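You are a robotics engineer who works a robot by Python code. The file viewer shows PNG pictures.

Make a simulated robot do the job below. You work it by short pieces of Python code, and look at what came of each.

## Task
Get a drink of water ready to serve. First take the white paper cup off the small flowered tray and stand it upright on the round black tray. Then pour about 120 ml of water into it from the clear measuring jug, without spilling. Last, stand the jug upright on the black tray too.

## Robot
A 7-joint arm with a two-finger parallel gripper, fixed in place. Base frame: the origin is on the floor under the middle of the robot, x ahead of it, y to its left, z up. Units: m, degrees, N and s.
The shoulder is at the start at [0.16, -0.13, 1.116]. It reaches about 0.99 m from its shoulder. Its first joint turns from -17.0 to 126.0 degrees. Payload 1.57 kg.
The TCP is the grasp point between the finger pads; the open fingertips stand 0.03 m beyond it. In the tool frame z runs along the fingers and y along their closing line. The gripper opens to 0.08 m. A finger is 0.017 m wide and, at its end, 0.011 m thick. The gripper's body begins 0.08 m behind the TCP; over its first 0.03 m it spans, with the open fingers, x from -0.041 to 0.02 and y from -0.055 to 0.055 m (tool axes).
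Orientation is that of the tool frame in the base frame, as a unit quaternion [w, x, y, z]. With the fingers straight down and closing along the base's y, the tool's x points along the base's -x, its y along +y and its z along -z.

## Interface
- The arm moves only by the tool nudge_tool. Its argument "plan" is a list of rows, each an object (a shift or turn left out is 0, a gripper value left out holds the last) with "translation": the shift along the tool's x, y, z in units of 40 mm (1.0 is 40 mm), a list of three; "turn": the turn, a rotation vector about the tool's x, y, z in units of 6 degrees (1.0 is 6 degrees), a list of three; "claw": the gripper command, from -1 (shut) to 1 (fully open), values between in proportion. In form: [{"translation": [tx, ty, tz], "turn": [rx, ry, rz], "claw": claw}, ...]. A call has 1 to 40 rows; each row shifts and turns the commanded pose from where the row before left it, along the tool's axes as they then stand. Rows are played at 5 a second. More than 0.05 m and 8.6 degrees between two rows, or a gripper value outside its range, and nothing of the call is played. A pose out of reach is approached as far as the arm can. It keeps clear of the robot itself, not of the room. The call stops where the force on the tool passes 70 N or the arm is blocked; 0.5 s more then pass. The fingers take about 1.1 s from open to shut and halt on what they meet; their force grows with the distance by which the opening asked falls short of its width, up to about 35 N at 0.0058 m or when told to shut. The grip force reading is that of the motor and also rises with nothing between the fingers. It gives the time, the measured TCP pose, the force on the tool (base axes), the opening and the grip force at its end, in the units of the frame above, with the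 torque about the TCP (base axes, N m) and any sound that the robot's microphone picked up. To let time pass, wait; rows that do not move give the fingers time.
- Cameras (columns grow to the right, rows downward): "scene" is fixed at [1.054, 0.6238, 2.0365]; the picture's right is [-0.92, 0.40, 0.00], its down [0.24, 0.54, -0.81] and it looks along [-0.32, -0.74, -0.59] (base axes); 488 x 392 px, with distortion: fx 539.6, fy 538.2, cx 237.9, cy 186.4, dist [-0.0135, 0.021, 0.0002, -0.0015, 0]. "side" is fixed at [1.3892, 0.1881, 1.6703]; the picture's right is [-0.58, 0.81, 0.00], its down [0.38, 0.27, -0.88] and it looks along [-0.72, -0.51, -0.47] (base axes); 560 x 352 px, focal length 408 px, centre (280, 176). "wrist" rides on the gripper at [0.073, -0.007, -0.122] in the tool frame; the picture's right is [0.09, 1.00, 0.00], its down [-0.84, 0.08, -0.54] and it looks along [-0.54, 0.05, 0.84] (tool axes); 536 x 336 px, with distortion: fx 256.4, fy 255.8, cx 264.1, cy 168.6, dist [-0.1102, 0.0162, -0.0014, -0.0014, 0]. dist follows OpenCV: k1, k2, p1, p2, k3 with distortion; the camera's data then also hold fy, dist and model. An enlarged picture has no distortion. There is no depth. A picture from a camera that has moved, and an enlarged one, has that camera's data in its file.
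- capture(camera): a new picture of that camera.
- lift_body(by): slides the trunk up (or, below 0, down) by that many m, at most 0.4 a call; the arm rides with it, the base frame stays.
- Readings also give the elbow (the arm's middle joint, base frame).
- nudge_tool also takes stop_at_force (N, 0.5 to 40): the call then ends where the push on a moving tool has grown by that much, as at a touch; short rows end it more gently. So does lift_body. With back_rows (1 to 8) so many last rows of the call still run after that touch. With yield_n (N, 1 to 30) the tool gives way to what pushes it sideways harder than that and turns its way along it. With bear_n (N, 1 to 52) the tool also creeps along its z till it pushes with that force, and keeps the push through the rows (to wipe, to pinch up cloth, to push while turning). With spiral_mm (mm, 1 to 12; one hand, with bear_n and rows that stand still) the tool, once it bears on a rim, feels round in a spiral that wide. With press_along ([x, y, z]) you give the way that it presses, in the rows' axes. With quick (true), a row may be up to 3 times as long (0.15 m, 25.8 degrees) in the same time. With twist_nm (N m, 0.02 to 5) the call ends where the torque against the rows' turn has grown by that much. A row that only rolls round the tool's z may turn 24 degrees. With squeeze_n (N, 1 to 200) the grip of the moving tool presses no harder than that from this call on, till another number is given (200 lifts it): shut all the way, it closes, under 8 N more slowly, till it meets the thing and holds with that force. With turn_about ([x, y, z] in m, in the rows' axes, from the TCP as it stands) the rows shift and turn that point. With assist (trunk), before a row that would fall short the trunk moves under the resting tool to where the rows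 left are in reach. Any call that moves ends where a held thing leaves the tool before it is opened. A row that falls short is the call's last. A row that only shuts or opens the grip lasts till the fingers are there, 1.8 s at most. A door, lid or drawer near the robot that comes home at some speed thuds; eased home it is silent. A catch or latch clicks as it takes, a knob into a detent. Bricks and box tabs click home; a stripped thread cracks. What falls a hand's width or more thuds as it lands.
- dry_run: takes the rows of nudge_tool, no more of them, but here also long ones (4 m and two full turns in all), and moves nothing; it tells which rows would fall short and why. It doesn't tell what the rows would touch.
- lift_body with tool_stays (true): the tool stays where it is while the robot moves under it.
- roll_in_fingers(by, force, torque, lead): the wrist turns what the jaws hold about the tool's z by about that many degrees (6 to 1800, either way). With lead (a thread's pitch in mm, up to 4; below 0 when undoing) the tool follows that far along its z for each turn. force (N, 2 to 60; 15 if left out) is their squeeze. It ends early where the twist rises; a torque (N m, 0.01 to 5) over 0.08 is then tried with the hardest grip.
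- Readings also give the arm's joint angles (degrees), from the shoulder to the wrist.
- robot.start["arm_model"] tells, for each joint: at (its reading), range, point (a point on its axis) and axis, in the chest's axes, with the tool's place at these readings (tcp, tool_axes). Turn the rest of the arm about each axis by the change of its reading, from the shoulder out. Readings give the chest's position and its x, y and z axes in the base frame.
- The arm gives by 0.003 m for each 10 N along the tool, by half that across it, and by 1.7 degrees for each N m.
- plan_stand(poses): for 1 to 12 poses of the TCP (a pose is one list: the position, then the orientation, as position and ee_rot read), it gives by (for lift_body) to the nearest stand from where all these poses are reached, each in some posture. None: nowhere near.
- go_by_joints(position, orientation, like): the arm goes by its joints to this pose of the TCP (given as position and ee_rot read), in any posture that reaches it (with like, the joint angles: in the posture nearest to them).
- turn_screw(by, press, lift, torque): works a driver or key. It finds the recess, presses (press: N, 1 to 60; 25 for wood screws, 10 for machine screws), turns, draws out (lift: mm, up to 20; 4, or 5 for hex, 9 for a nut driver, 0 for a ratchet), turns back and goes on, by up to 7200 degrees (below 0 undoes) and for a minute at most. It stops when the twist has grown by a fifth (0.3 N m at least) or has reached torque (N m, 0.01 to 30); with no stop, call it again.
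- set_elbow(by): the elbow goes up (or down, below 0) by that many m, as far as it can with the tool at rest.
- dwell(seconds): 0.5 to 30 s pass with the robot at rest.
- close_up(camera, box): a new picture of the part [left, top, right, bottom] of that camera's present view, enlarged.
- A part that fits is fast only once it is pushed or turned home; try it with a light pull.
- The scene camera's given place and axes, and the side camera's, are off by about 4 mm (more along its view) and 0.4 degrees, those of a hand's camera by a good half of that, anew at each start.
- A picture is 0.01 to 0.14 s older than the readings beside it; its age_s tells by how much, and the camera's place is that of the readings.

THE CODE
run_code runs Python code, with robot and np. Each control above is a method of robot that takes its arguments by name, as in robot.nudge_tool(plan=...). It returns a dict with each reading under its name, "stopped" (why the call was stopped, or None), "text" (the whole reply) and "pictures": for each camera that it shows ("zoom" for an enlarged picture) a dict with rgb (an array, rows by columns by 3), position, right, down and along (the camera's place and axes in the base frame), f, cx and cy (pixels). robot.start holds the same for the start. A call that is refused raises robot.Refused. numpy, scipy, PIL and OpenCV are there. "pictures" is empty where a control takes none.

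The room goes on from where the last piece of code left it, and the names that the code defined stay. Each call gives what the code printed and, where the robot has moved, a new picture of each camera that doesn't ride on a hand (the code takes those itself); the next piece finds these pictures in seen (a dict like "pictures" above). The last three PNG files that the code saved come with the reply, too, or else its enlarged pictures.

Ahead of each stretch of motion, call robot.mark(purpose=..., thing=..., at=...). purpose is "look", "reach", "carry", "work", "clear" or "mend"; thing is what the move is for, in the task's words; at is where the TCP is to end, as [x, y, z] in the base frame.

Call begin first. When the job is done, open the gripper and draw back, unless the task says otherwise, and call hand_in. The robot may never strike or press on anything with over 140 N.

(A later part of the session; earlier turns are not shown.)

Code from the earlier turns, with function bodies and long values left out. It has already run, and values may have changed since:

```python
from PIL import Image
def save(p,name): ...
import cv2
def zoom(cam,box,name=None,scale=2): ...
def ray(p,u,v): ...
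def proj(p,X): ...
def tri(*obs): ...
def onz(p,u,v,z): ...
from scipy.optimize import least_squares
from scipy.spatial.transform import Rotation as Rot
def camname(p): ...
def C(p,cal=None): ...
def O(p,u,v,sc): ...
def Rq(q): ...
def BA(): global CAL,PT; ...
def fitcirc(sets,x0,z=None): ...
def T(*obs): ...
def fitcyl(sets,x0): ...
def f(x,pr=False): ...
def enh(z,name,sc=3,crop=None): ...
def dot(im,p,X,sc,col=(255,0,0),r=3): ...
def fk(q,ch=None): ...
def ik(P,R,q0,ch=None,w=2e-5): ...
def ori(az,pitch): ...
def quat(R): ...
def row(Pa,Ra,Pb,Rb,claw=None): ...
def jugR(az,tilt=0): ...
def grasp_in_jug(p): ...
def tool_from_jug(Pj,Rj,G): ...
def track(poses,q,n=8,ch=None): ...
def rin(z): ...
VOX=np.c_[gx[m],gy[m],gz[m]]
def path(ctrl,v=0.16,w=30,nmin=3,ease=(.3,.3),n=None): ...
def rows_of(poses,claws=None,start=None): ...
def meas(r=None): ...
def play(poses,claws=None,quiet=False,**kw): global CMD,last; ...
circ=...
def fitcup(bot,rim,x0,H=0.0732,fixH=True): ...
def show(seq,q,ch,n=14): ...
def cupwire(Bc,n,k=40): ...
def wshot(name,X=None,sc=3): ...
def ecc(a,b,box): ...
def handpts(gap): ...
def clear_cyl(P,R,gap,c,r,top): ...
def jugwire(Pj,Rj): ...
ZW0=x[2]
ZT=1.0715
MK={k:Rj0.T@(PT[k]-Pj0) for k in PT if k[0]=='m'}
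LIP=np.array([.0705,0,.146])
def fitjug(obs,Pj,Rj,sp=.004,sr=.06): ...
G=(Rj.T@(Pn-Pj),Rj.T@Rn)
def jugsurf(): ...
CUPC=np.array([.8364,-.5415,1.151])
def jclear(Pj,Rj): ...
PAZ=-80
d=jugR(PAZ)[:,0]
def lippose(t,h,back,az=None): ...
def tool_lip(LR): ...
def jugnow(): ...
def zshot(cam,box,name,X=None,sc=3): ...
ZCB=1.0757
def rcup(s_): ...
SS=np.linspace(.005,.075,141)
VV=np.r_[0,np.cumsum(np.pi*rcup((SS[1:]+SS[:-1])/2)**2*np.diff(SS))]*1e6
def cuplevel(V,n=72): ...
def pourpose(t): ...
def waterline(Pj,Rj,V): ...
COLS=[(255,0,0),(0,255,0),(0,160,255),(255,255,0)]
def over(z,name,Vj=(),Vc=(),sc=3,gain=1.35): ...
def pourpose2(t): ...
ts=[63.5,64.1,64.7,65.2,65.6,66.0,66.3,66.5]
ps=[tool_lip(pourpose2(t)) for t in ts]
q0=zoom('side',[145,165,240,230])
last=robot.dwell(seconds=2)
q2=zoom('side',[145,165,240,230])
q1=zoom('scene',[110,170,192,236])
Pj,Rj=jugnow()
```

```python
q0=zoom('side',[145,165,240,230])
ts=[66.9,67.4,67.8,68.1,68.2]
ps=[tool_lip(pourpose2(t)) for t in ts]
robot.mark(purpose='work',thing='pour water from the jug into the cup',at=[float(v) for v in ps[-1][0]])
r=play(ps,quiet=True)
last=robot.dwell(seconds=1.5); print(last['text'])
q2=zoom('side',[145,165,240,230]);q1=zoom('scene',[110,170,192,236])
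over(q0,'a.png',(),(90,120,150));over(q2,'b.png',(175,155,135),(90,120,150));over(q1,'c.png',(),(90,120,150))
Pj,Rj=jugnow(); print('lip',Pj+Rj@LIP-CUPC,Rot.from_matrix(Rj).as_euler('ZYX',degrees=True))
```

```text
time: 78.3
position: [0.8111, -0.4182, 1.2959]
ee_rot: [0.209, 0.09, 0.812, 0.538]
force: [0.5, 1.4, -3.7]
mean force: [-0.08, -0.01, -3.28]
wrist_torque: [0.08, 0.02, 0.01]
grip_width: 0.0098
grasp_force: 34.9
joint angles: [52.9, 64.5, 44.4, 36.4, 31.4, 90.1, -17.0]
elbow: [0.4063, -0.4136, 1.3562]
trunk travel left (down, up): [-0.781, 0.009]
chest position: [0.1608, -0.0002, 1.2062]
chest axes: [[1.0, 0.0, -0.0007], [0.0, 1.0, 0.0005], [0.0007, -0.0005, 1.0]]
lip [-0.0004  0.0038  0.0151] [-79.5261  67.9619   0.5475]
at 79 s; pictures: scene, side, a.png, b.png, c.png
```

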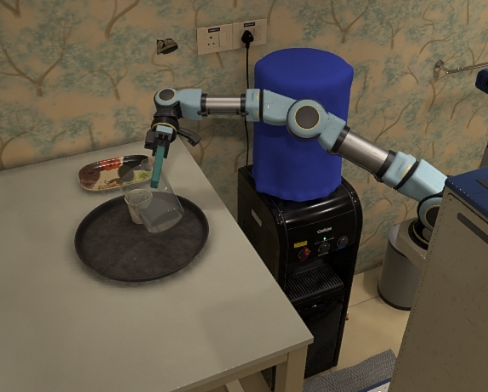

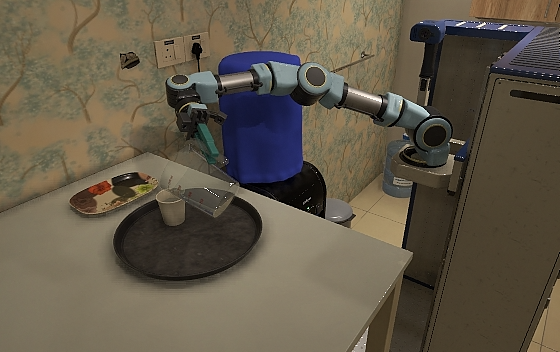

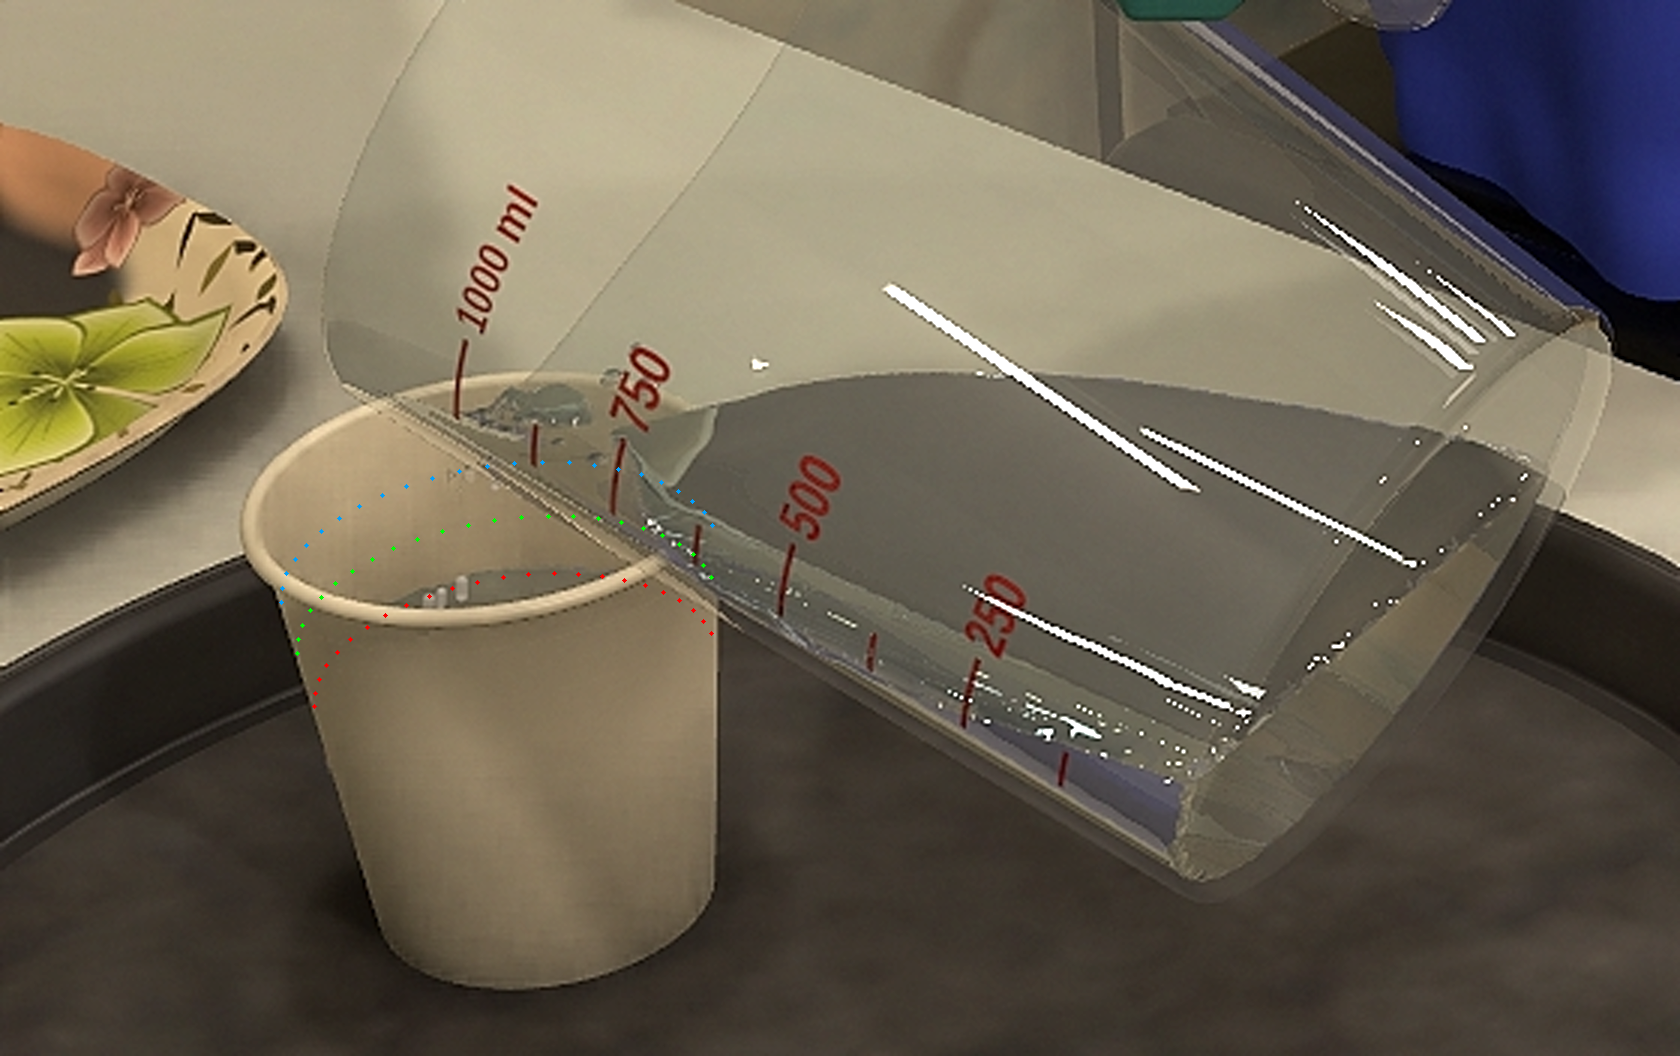

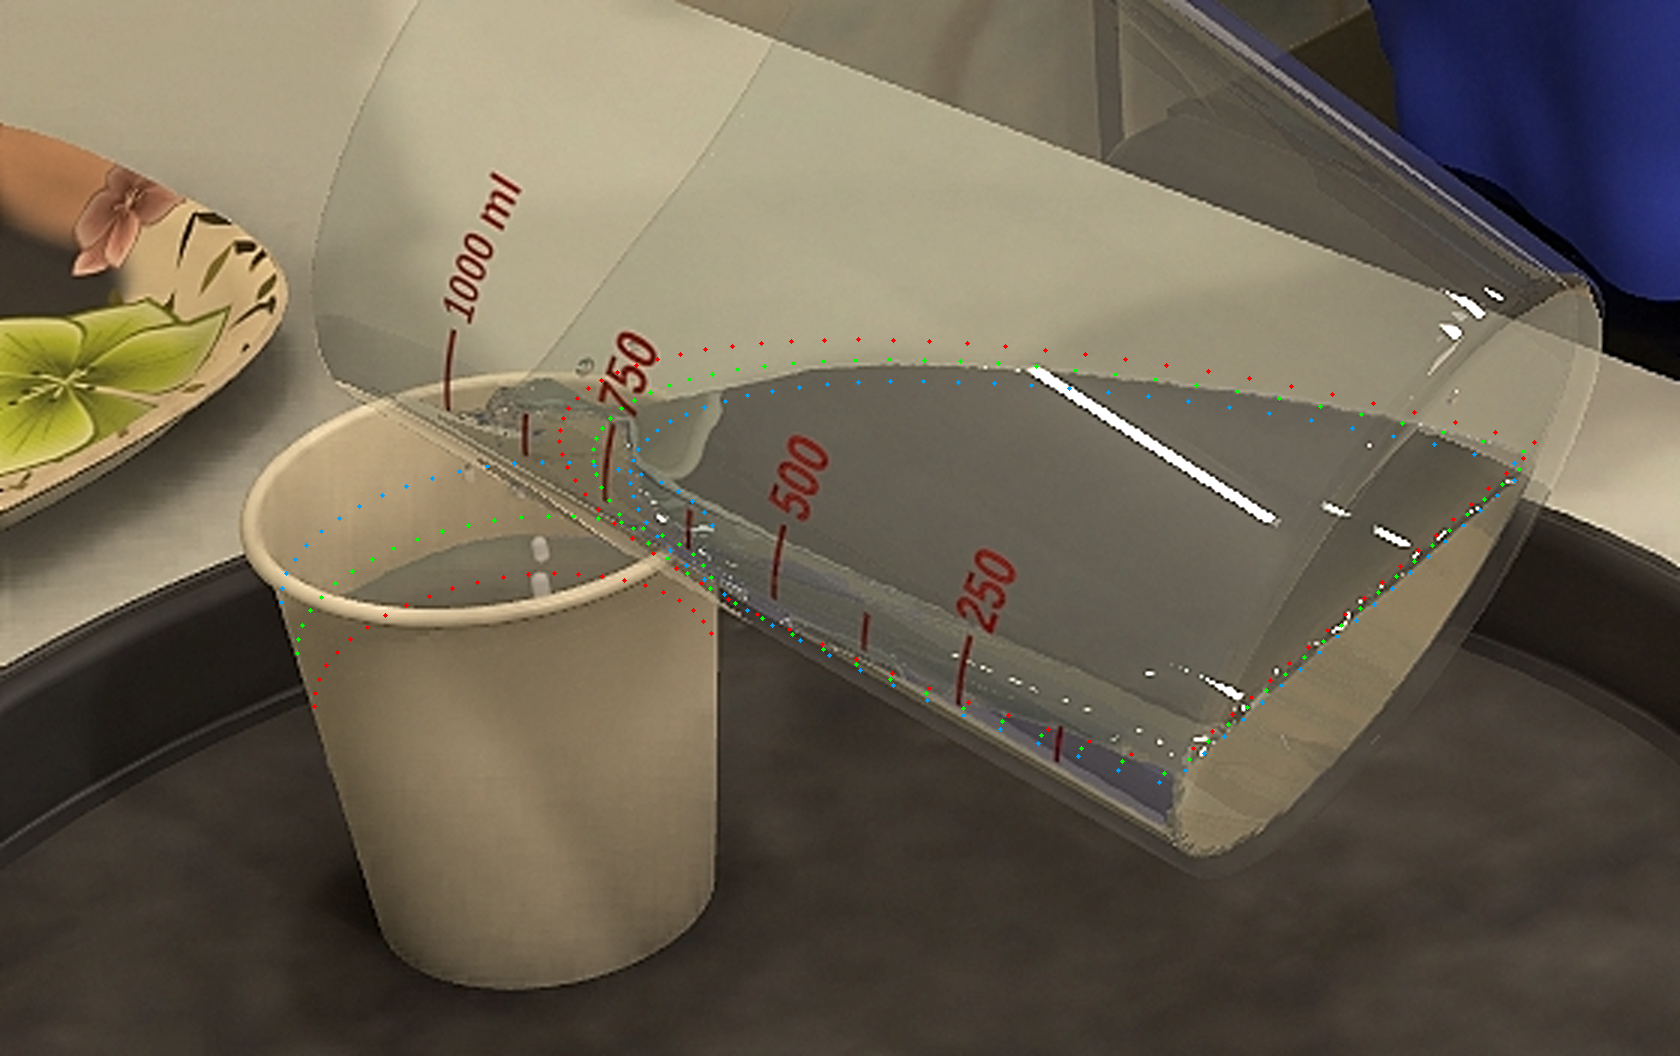

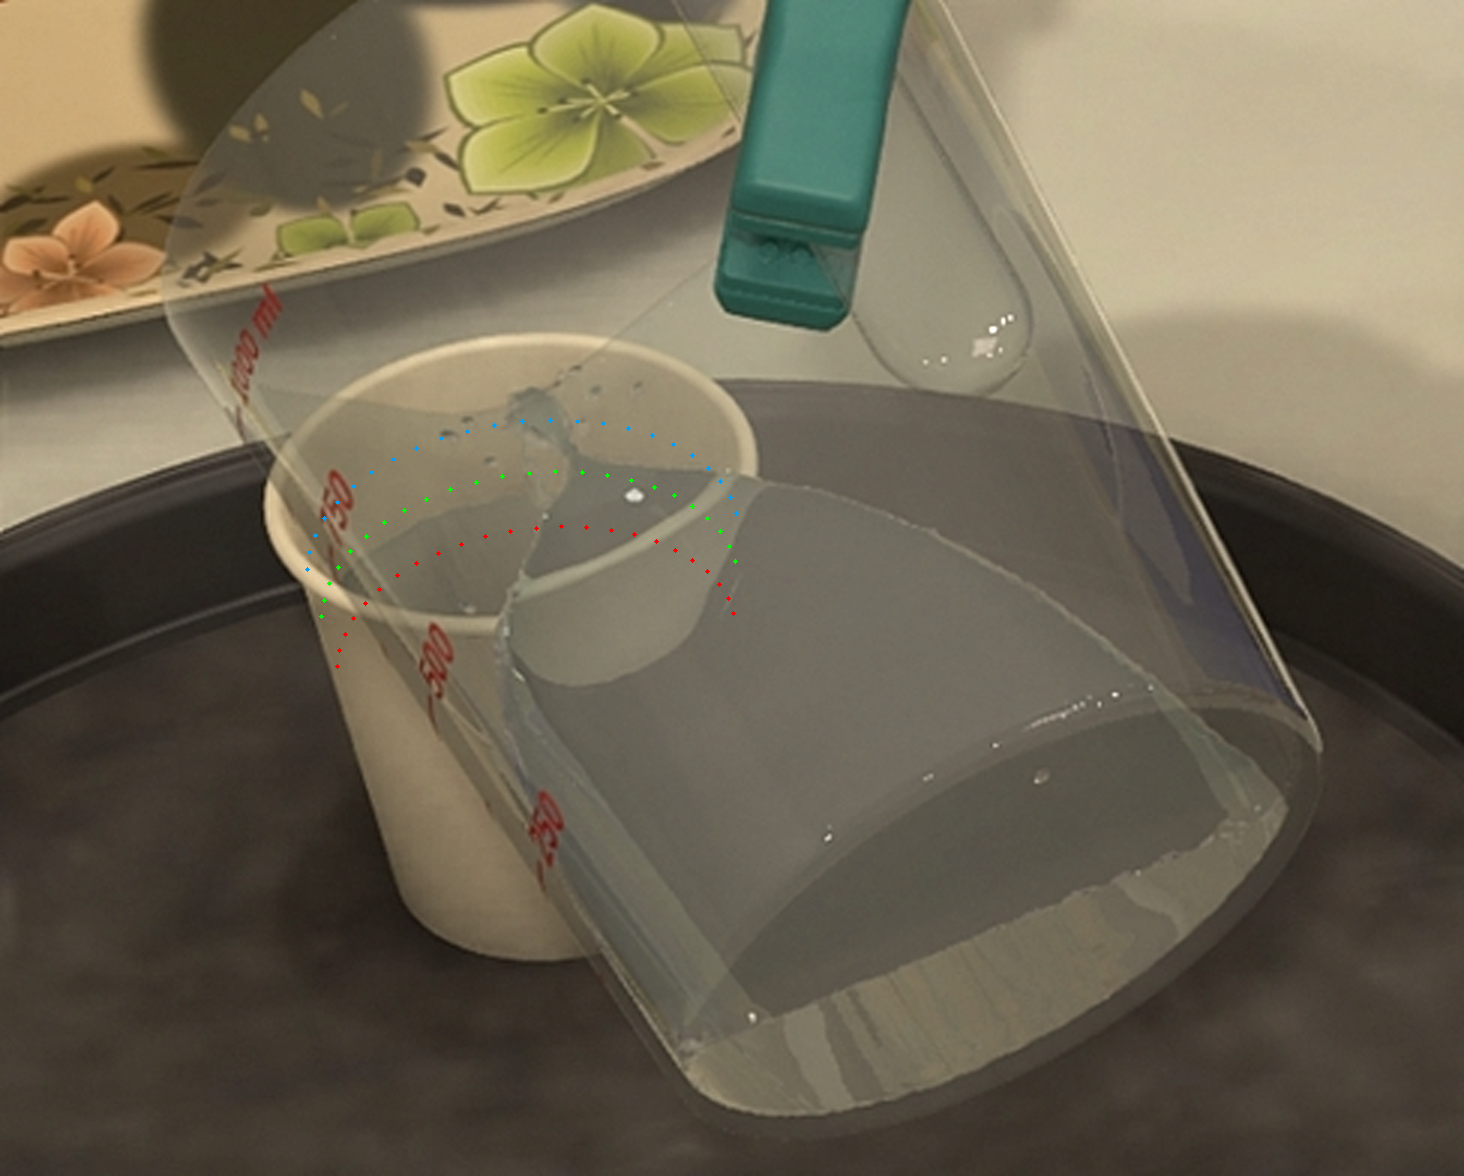

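```python
ts=[67.2,65.2,62.6,59.8,57,54.4,52.2,50.7,50]
lp=[lippose(t,np.interp(t,[50,54,57,60,66],[.036,.028,.023,.019,.015]),np.interp(t,[50,60],[.009,.005])) for t in ts]
print([jclear(L-R@LIP,R) for L,R in lp])
ps=[tool_lip(x) for x in lp]
robot.mark(purpose='work',thing='pour water from the jug into the cup',at=[float(v) for v in ps[-1][0]])
r=play(ps)
q2=zoom('side',[145,165,240,230]);q1=zoom('scene',[110,170,192,236])
over(q2,'b.png',(175,155,135),(100,120,140));over(q1,'c.png',(),(100,120,140))
Pj,Rj=jugnow();w21=wshot('a.png',np.array([Pj+Rj@MK[k] for k in MK]),3)
```

```text
[(0.012, 1.128), (0.011, 1.123), (0.011, 1.119), (0.011, 1.114), (0.014, 1.111), (0.016, 1.11), (0.019, 1.109), (0.021, 1.109), (0.022, 1.108)]
time: 81.6
position: [0.8034, -0.3792, 1.2735]
ee_rot: [0.242, 0.044, 0.879, 0.409]
force: [-0.1, 0.1, -3.8]
wrist_torque: [0.1, 0.07, -0.02]
grip_width: 0.0098
grasp_force: 35.2
joint angles: [55.8, 52.4, 42.3, 58.5, 25.4, 73.3, -29.3]
elbow: [0.3707, -0.3938, 1.43]
joints allow a turn about the tool's z of: [210.0, -170.0]
trunk travel left (down, up): [-0.781, 0.009]
chest position: [0.1608, -0.0001, 1.2062]
chest axes: [[1.0, 0.0, -0.0007], [0.0, 1.0, 0.0004], [0.0007, -0.0004, 1.0]]
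err mm [-1.   0.3  0.6] deg [ 0.09 -0.09 -0.14]
at 82 s; pictures: scene, side, b.png, c.png, a.png
```

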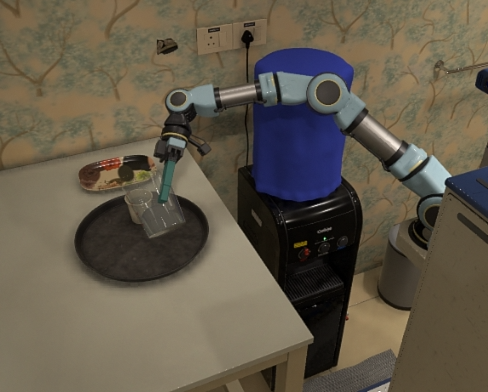

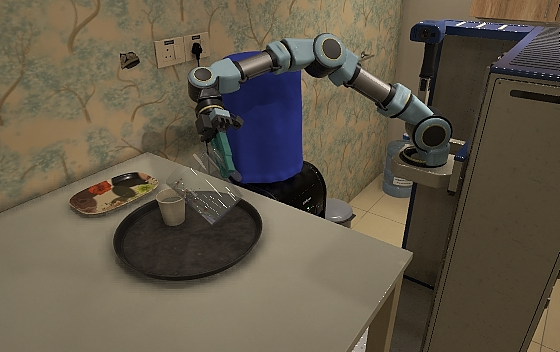

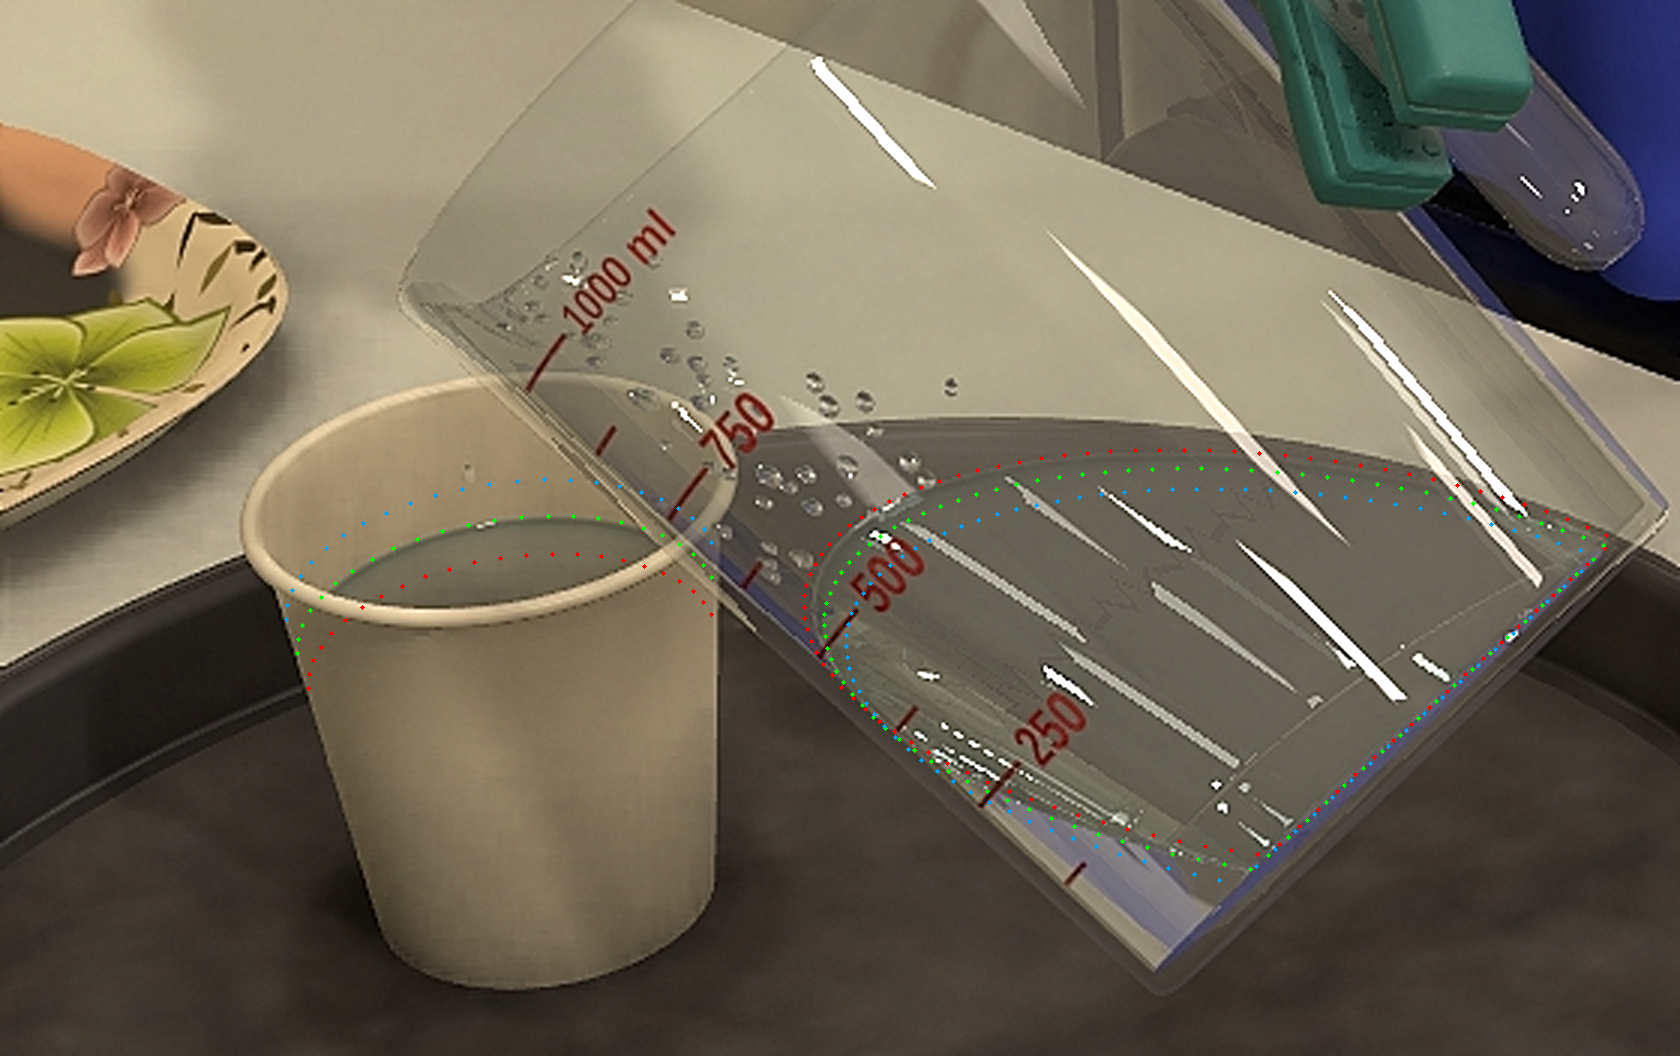

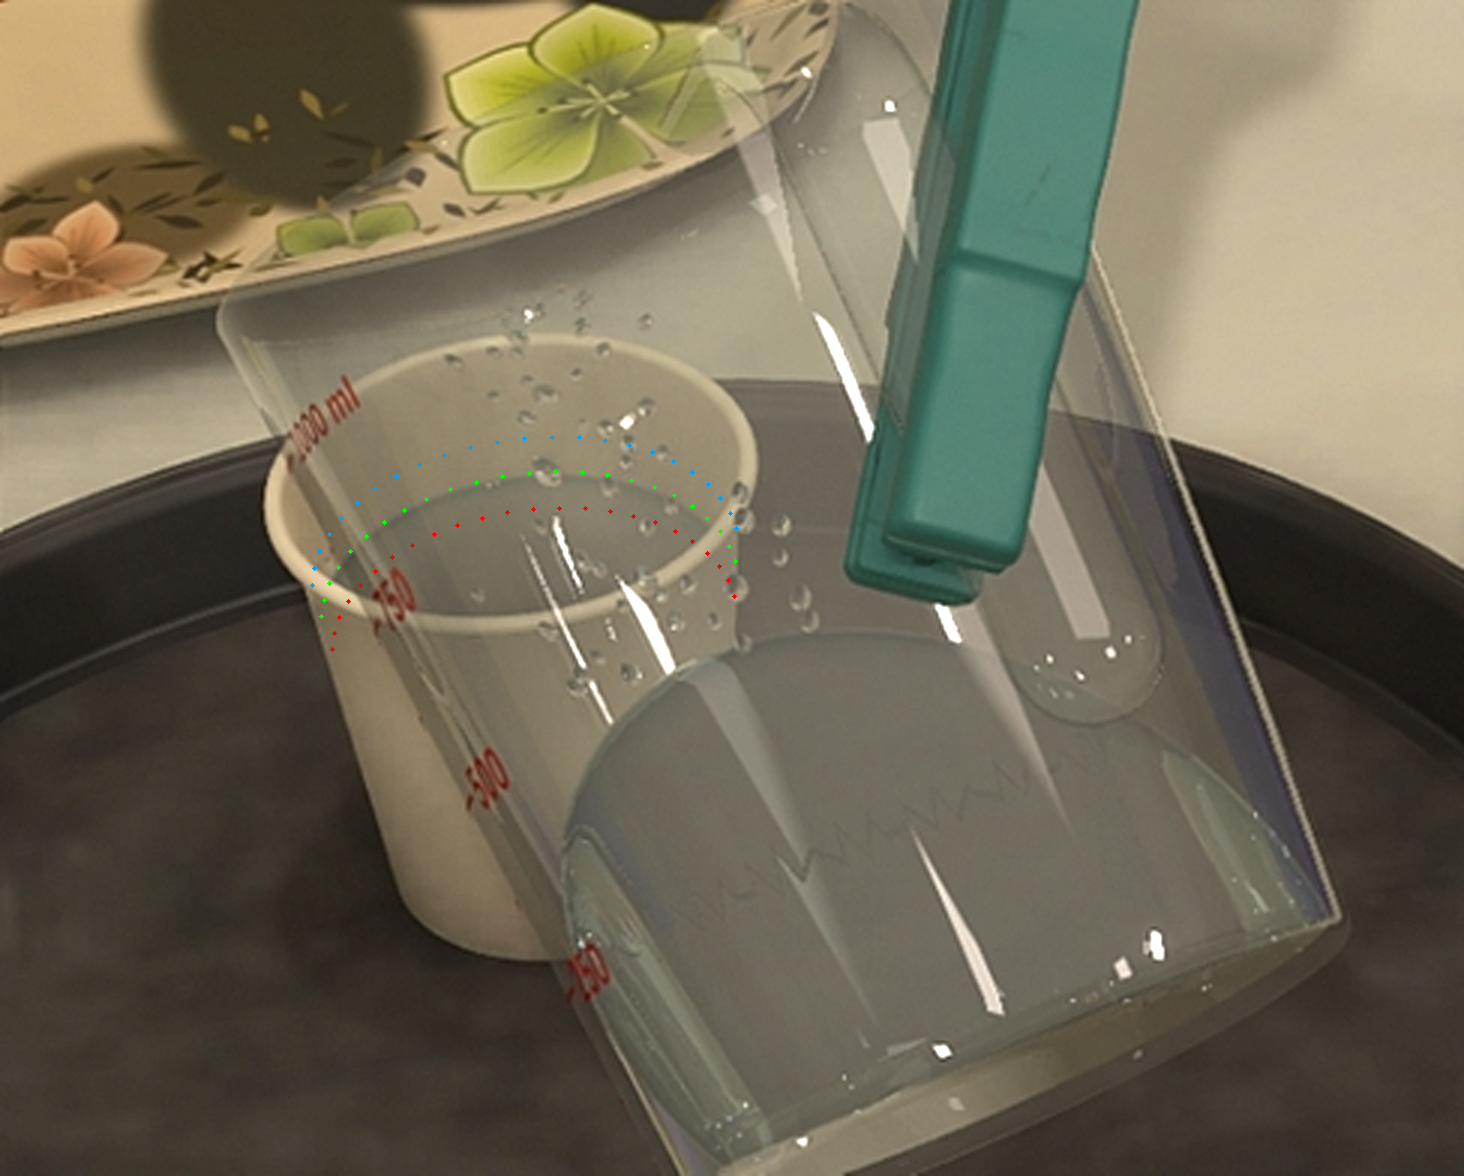

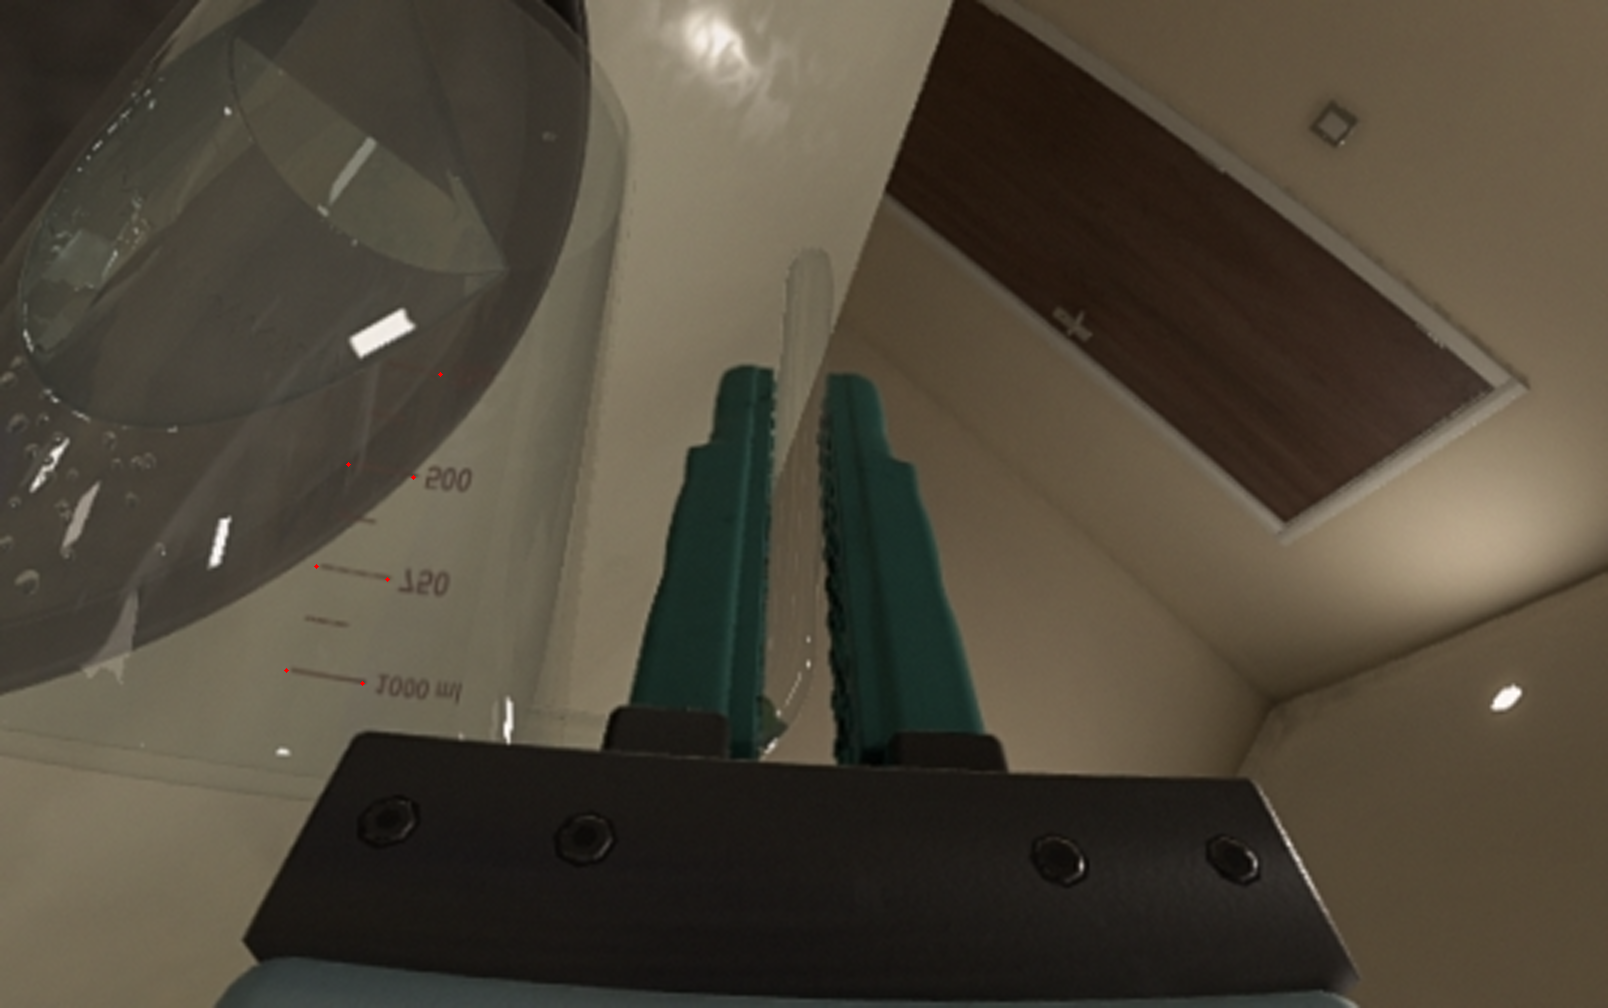

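```python
JF=np.array([.828,-.405,1.0757]); RJF=jugR(PAZ,0)
Pj,Rj=jugnow(); CMD=meas()
lp=path([(Pj+Rj@LIP,Rj),(JF+RJF@LIP+[0,0,.014]+.02*d,jugR(PAZ,12)),(JF+RJF@LIP+[0,0,.014],RJF),(JF+RJF@LIP+[0,0,.005],RJF)],v=.06,w=20,ease=(.25,.3))
cl=[jclear(L-R@LIP,R) for L,R in lp];print(cl)
ps=[tool_lip(x) for x in lp]; PF,RF=tool_from_jug(JF,RJF,G)
dr=robot.dry_run(plan=rows_of(ps))['text'];print(len(ps),dr)
if dr.startswith('every') and min(c[0] for c in cl)>.015 and min(c[1] for c in cl)>1.079:
    robot.mark(purpose='carry',thing='clear measuring jug',at=[float(v) for v in PF])
    r=play(ps)
    Pj,Rj=jugnow(); print(Pj,Rot.from_matrix(Rj).as_euler('ZYX',degrees=True))
    if not r['stopped']:
        r=play([(PF+[0,0,z],RF) for z in (.0035,.002,.001,0,-.001,-.002)],stop_at_force=2.5)
        Pj,Rj=jugnow(); print(Pj,Rot.from_matrix(Rj).as_euler('ZYX',degrees=True))
        last=robot.dwell(seconds=.6);print(last['text'])
s2=zshot('side',[145,160,275,265],'a.png');s1=zshot('scene',[105,165,220,280],'b.png')
```

```text
[(0.023, 1.108), (0.025, 1.107), (0.028, 1.104), (0.03, 1.102), (0.033, 1.099), (0.035, 1.097), (0.037, 1.095), (0.039, 1.094), (0.041, 1.094), (0.042, 1.093), (0.042, 1.093), (0.043, 1.093), (0.043, 1.093), (0.043, 1.091), (0.044, 1.087), (0.044, 1.082), (0.044, 1.081)]
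17 every row is in reach
time: 85.5
position: [0.8089, -0.3116, 1.1613]
ee_rot: [0.302, -0.092, 0.949, 0.008]
force: [-0.3, 0.3, -3.4]
wrist_torque: [0.29, 0.05, 0.01]
grip_width: 0.0098
grasp_force: 35.1
joint angles: [39.8, 34.4, 27.1, 94.9, 2.4, 22.1, -34.3]
elbow: [0.3677, -0.2796, 1.5181]
joints allow a turn about the tool's z of: [250.0, -190.0]
trunk travel left (down, up): [-0.781, 0.009]
chest position: [0.1608, 0.0002, 1.2062]
chest axes: [[1.0, 0.0, -0.0007], [0.0, 1.0, 0.0002], [0.0007, -0.0002, 1.0]]
err mm [ 0.8 -0.2 -1. ] deg [ 0.05 -0.15  0.11]
[ 0.8292 -0.4051  1.0797] [-79.8855   0.0278   0.1557]
time: 87.5
position: [0.809, -0.3099, 1.1569]
ee_rot: [0.301, -0.091, 0.949, 0.007]
force: [0.4, 0.2, -3.3]
wrist_torque: [0.28, 0.07, 0.01]
grip_width: 0.0098
grasp_force: 34.9
joint angles: [39.6, 34.6, 26.9, 95.1, 2.3, 21.5, -34.2]
elbow: [0.3697, -0.279, 1.5172]
joints allow a turn about the tool's z of: [250.0, -190.0]
trunk travel left (down, up): [-0.781, 0.009]
chest position: [0.1608, 0.0002, 1.2062]
chest axes: [[1.0, 0.0, -0.0007], [0.0, 1.0, 0.0002], [0.0007, -0.0002, 1.0]]
stopped in row 6: the force on the tool changed by as much as was asked; the commanded pose now lies on the row's line, as far along as the tool got
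err mm [0.9 1.5 1.6] deg [-0.03 -0.05 -0.03]
STOPPED stopped in row 6: the force on the tool changed by as much as was asked; the commanded pose now lies on the row's line, as far along as the tool got
[ 0.829  -0.4036  1.0754] [-80.0279  -0.0383   0.0434]
time: 88.1
position: [0.8091, -0.3099, 1.1569]
ee_rot: [0.301, -0.092, 0.949, 0.008]
force: [0.3, -0.4, -2.9]
mean force: [0.19, 0.08, -2.59]
wrist_torque: [0.28, 0.06, 0.01]
grip_width: 0.0098
grasp_force: 34.8
joint angles: [39.6, 34.6, 26.9, 95.1, 2.3, 21.5, -34.2]
elbow: [0.3697, -0.279, 1.5172]
trunk travel left (down, up): [-0.781, 0.009]
chest position: [0.1608, 0.0002, 1.2062]
chest axes: [[1.0, 0.0, -0.0007], [0.0, 1.0, 0.0002], [0.0007, -0.0002, 1.0]]
at 88 s; pictures: scene, side, a.png, b.png
```

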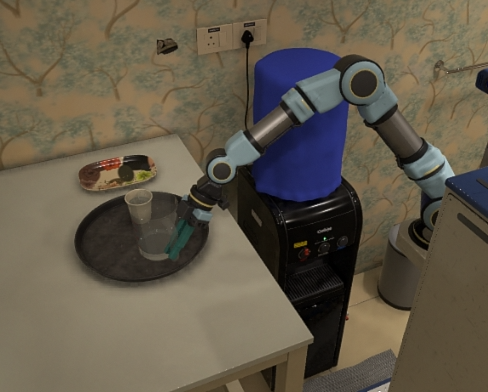

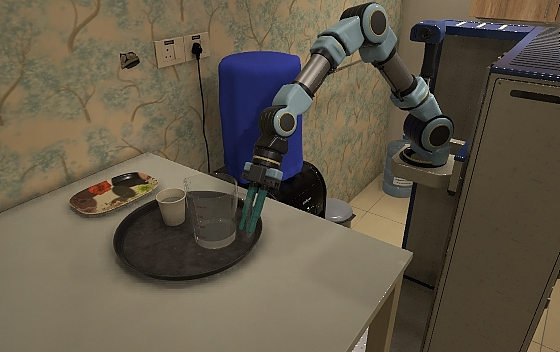

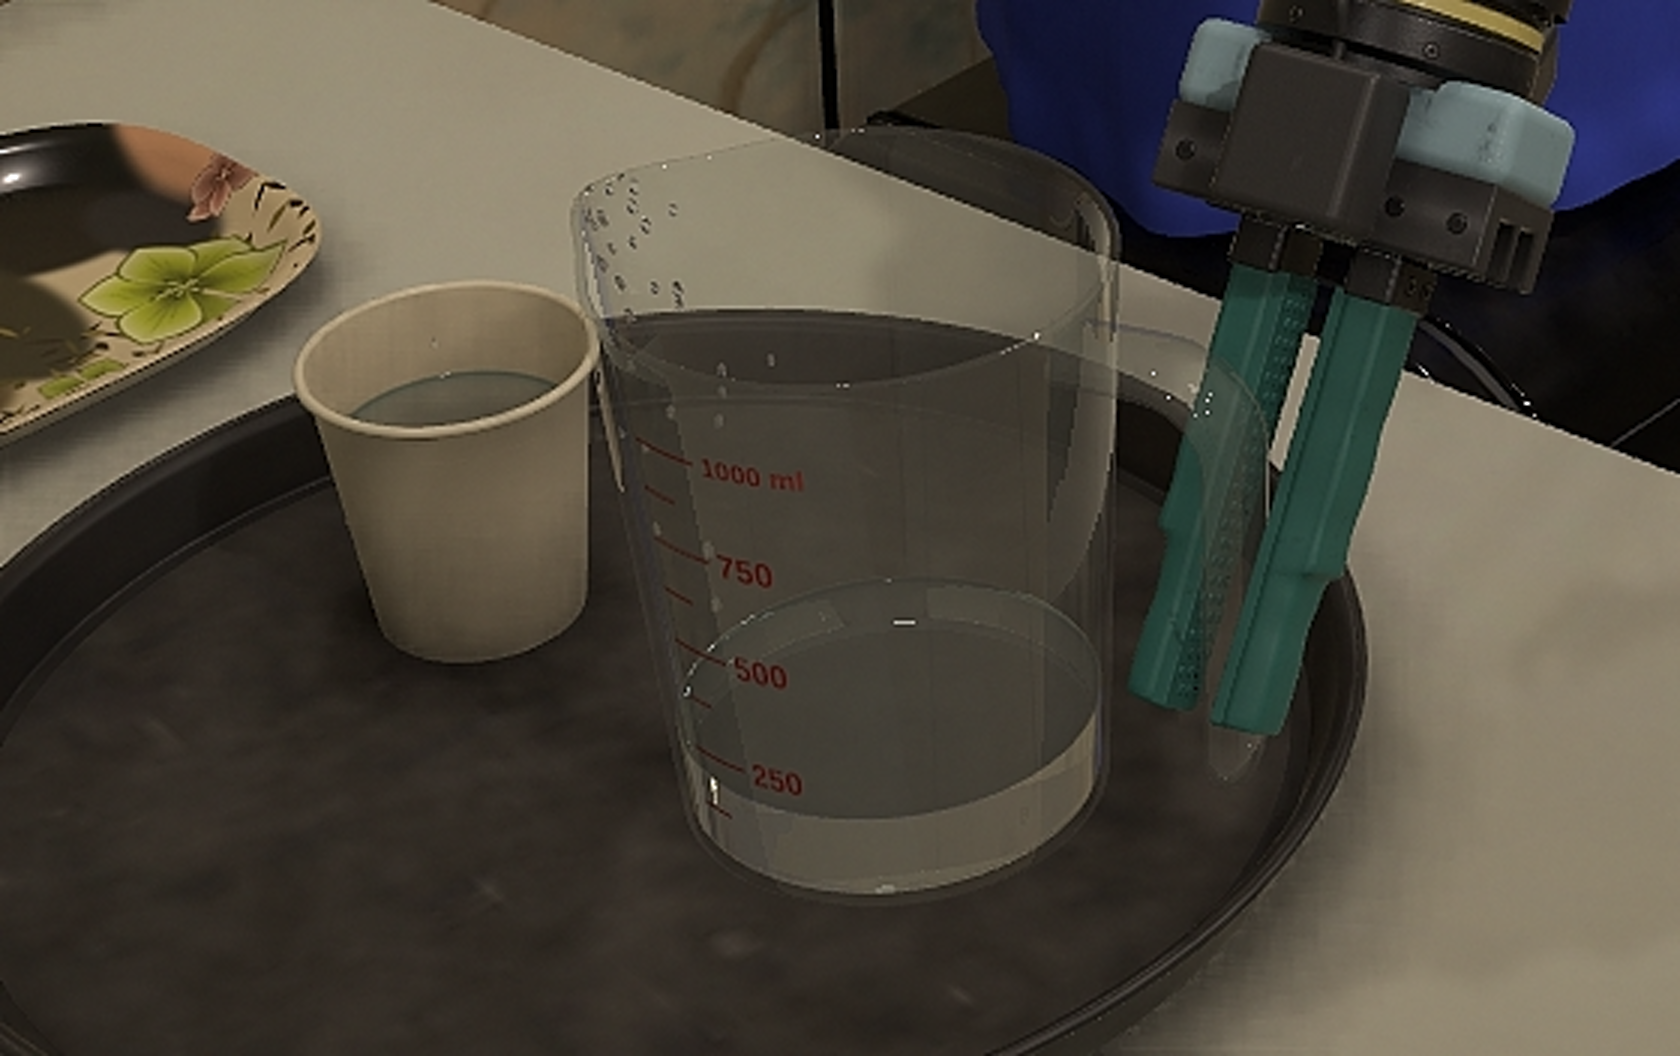

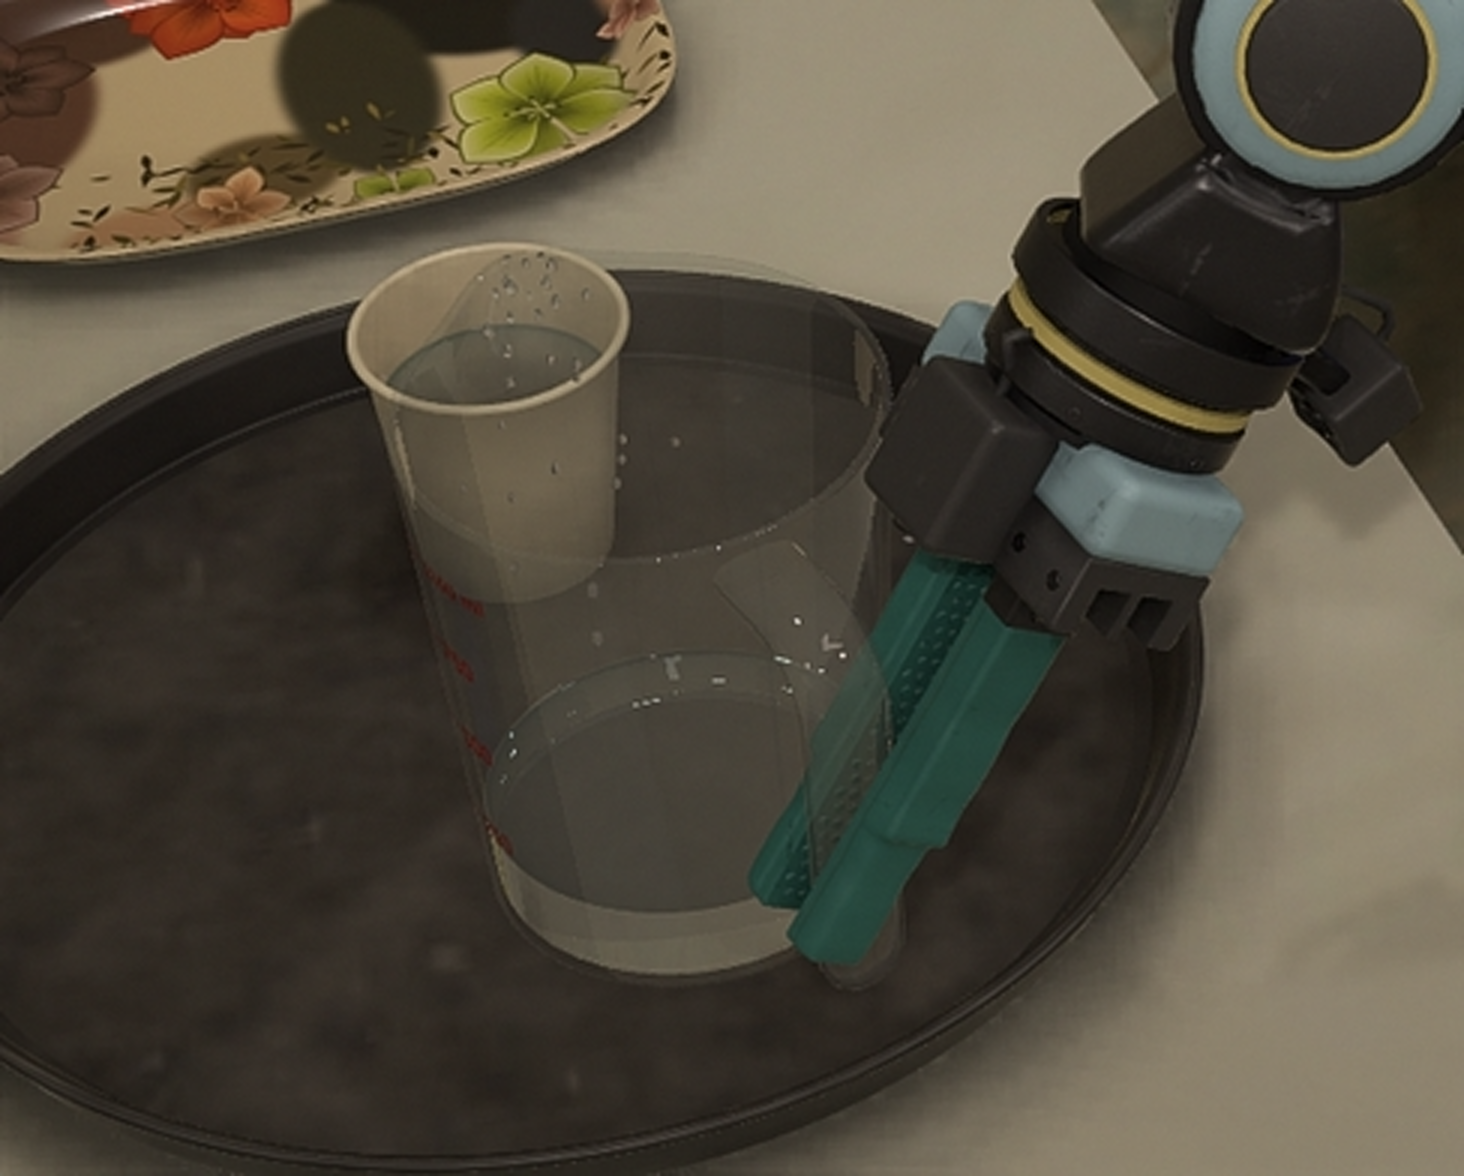

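```python
Pj,Rj=jugnow()
obs=[('m1000r',O(s2,692,464,3)),('m1000l',O(s2,637,437,3)),('m750r',O(s2,709,563,3)),('m750l',O(s2,656,536,3)),('m500r',O(s2,726,666,3)),('m500l',O(s2,675,639,3)),('m250r',O(s2,745,772,3))]
Pj2,Rj2=fitjug(obs,Pj,Rj,sp=.002,sr=.01)
x,e=fitcirc([(s2,3,[(682,715),(720,645),(800,596),(900,577),(1020,593),(1100,680),(1060,755),(960,805),(860,820),(760,805),(700,765)]),(s1,3,[(487,805),(513,737),(590,675),(700,651),(780,657),(540,880),(660,912),(750,900)])],[.83,-.4,1.1,.049]);print(x,e)
def vol(z): return (VOX[:,2]<z-.0005).sum()/1000+np.pi*rin(z)**2*((z-.0047)%.001)*1e6
hz=x[2]-Pj2[2]; h0=ZW0-ZT
print('drop',h0-hz,'poured',np.pi*rin((h0+hz)/2)**2*(h0-hz)*1e6)
# same from the side camera alone, with the centre held on the jug's axis
L=[(682,715),(720,645),(800,596),(900,577),(1020,593),(1100,680),(1060,755),(960,805),(860,820),(760,805),(700,765)]
so=least_squares(lambda x:[np.hypot(*(onz(C(s2),*O(s2,u,v,3)[1:],x[0])-Pj2)[:2])-x[1] for u,v in L],[1.1,.049]);hz=so.x[0]-Pj2[2];print(so.x,np.pi*rin((h0+hz)/2)**2*(h0-hz)*1e6)
```

```text
jug [ 0.8289 -0.403   1.075 ] [-79.94   0.04   0.09] shift [-0.0003  0.0004 -0.0002] rms 0.12
[ 0.8286 -0.4036  1.101   0.049 ] 0.00043
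drop 0.01484321591978377 poured 116.80093766750099
[1.1015 0.049 ] 112.7111183609335
at 88 s; pictures: none, as the robot has not moved
```

```python
CMD=meas(); Pr,Rr=CMD; Pr=Pr-[0,0,.001]
END=Pr-.13*Rr[:,2]+[-.03,.03,.03]
robot.mark(purpose='clear',thing='clear measuring jug',at=[float(v) for v in END])
r=play([(Pr,Rr),(Pr,Rr)],[-1,-.35])
w22=wshot('c.png',None,2)
ps=path([CMD,(Pr-.12*Rr[:,2],Rr),(END,Rr)],v=.09)
ps=path([CMD,(Pr-.07*Rr[:,2],Rr),(Pr-.12*Rr[:,2],Rr),(END,Rr)],v=.09)
cl=[1 if clear_cyl(P,R,.08,Pj2,.061,1.223)>.025 else -.35 for P,R in ps]; print(cl,[float(round(clear_cyl(P,R,.026,Pj2,.061,1.223),3)) for P,R in ps])
dr=robot.dry_run(plan=rows_of(ps))['text'];print(dr)
if dr.startswith('every') and r['grip_width']>.024 and np.linalg.norm(r['force'])<2.5:
    r=play(ps,cl)
s2=zshot('side',[60,150,280,290],'a.png');s1=zshot('scene',[65,145,225,290],'b.png')
```

```text
time: 88.8
position: [0.8084, -0.3117, 1.1547]
ee_rot: [0.301, -0.092, 0.949, 0.008]
force: [-1.1, 0.3, 0.3]
wrist_torque: [-0.01, 0.06, 0.0]
grip_width: 0.0257
grasp_force: 0.0
joint angles: [39.7, 34.9, 27.0, 95.0, 2.3, 21.5, -34.3]
elbow: [0.368, -0.2807, 1.5171]
joints allow a turn about the tool's z of: [250.0, -190.0]
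trunk travel left (down, up): [-0.781, 0.009]
chest position: [0.1607, 0.0002, 1.2062]
chest axes: [[1.0, 0.0, -0.0006], [0.0, 1.0, 0.0001], [0.0006, -0.0001, 1.0]]
err mm [-0.7 -1.8 -1.2] deg [0. 0. 0.]
[-0.35, -0.35, -0.35, -0.35, -0.35, -0.35, -0.35, -0.35, 1, 1, 1, 1, 1] [0.004, 0.004, 0.005, 0.008, 0.012, 0.015, 0.019, 0.029, 0.044, 0.061, 0.075, 0.085, 0.088]
every row is in reach
time: 92.2
position: [0.7045, -0.2899, 1.2917]
ee_rot: [0.302, -0.092, 0.949, 0.007]
force: [0.9, -0.9, 0.5]
wrist_torque: [0.02, 0.01, -0.03]
grip_width: 0.0798
grasp_force: 0.0
joint angles: [55.1, 12.6, 37.6, 105.3, 13.8, 33.6, -40.8]
elbow: [0.247, -0.2144, 1.5936]
joints allow a turn about the tool's z of: [230.0, -190.0]
trunk travel left (down, up): [-0.781, 0.009]
chest position: [0.1605, 0.0004, 1.2063]
chest axes: [[1.0, 0.0, -0.0004], [0.0, 1.0, 0.0], [0.0004, 0.0, 1.0]]
err mm [-0.5 -0.8 -0.6] deg [-0.1  -0.12 -0.04]
at 92 s; pictures: scene, side, c.png, a.png, b.png
```

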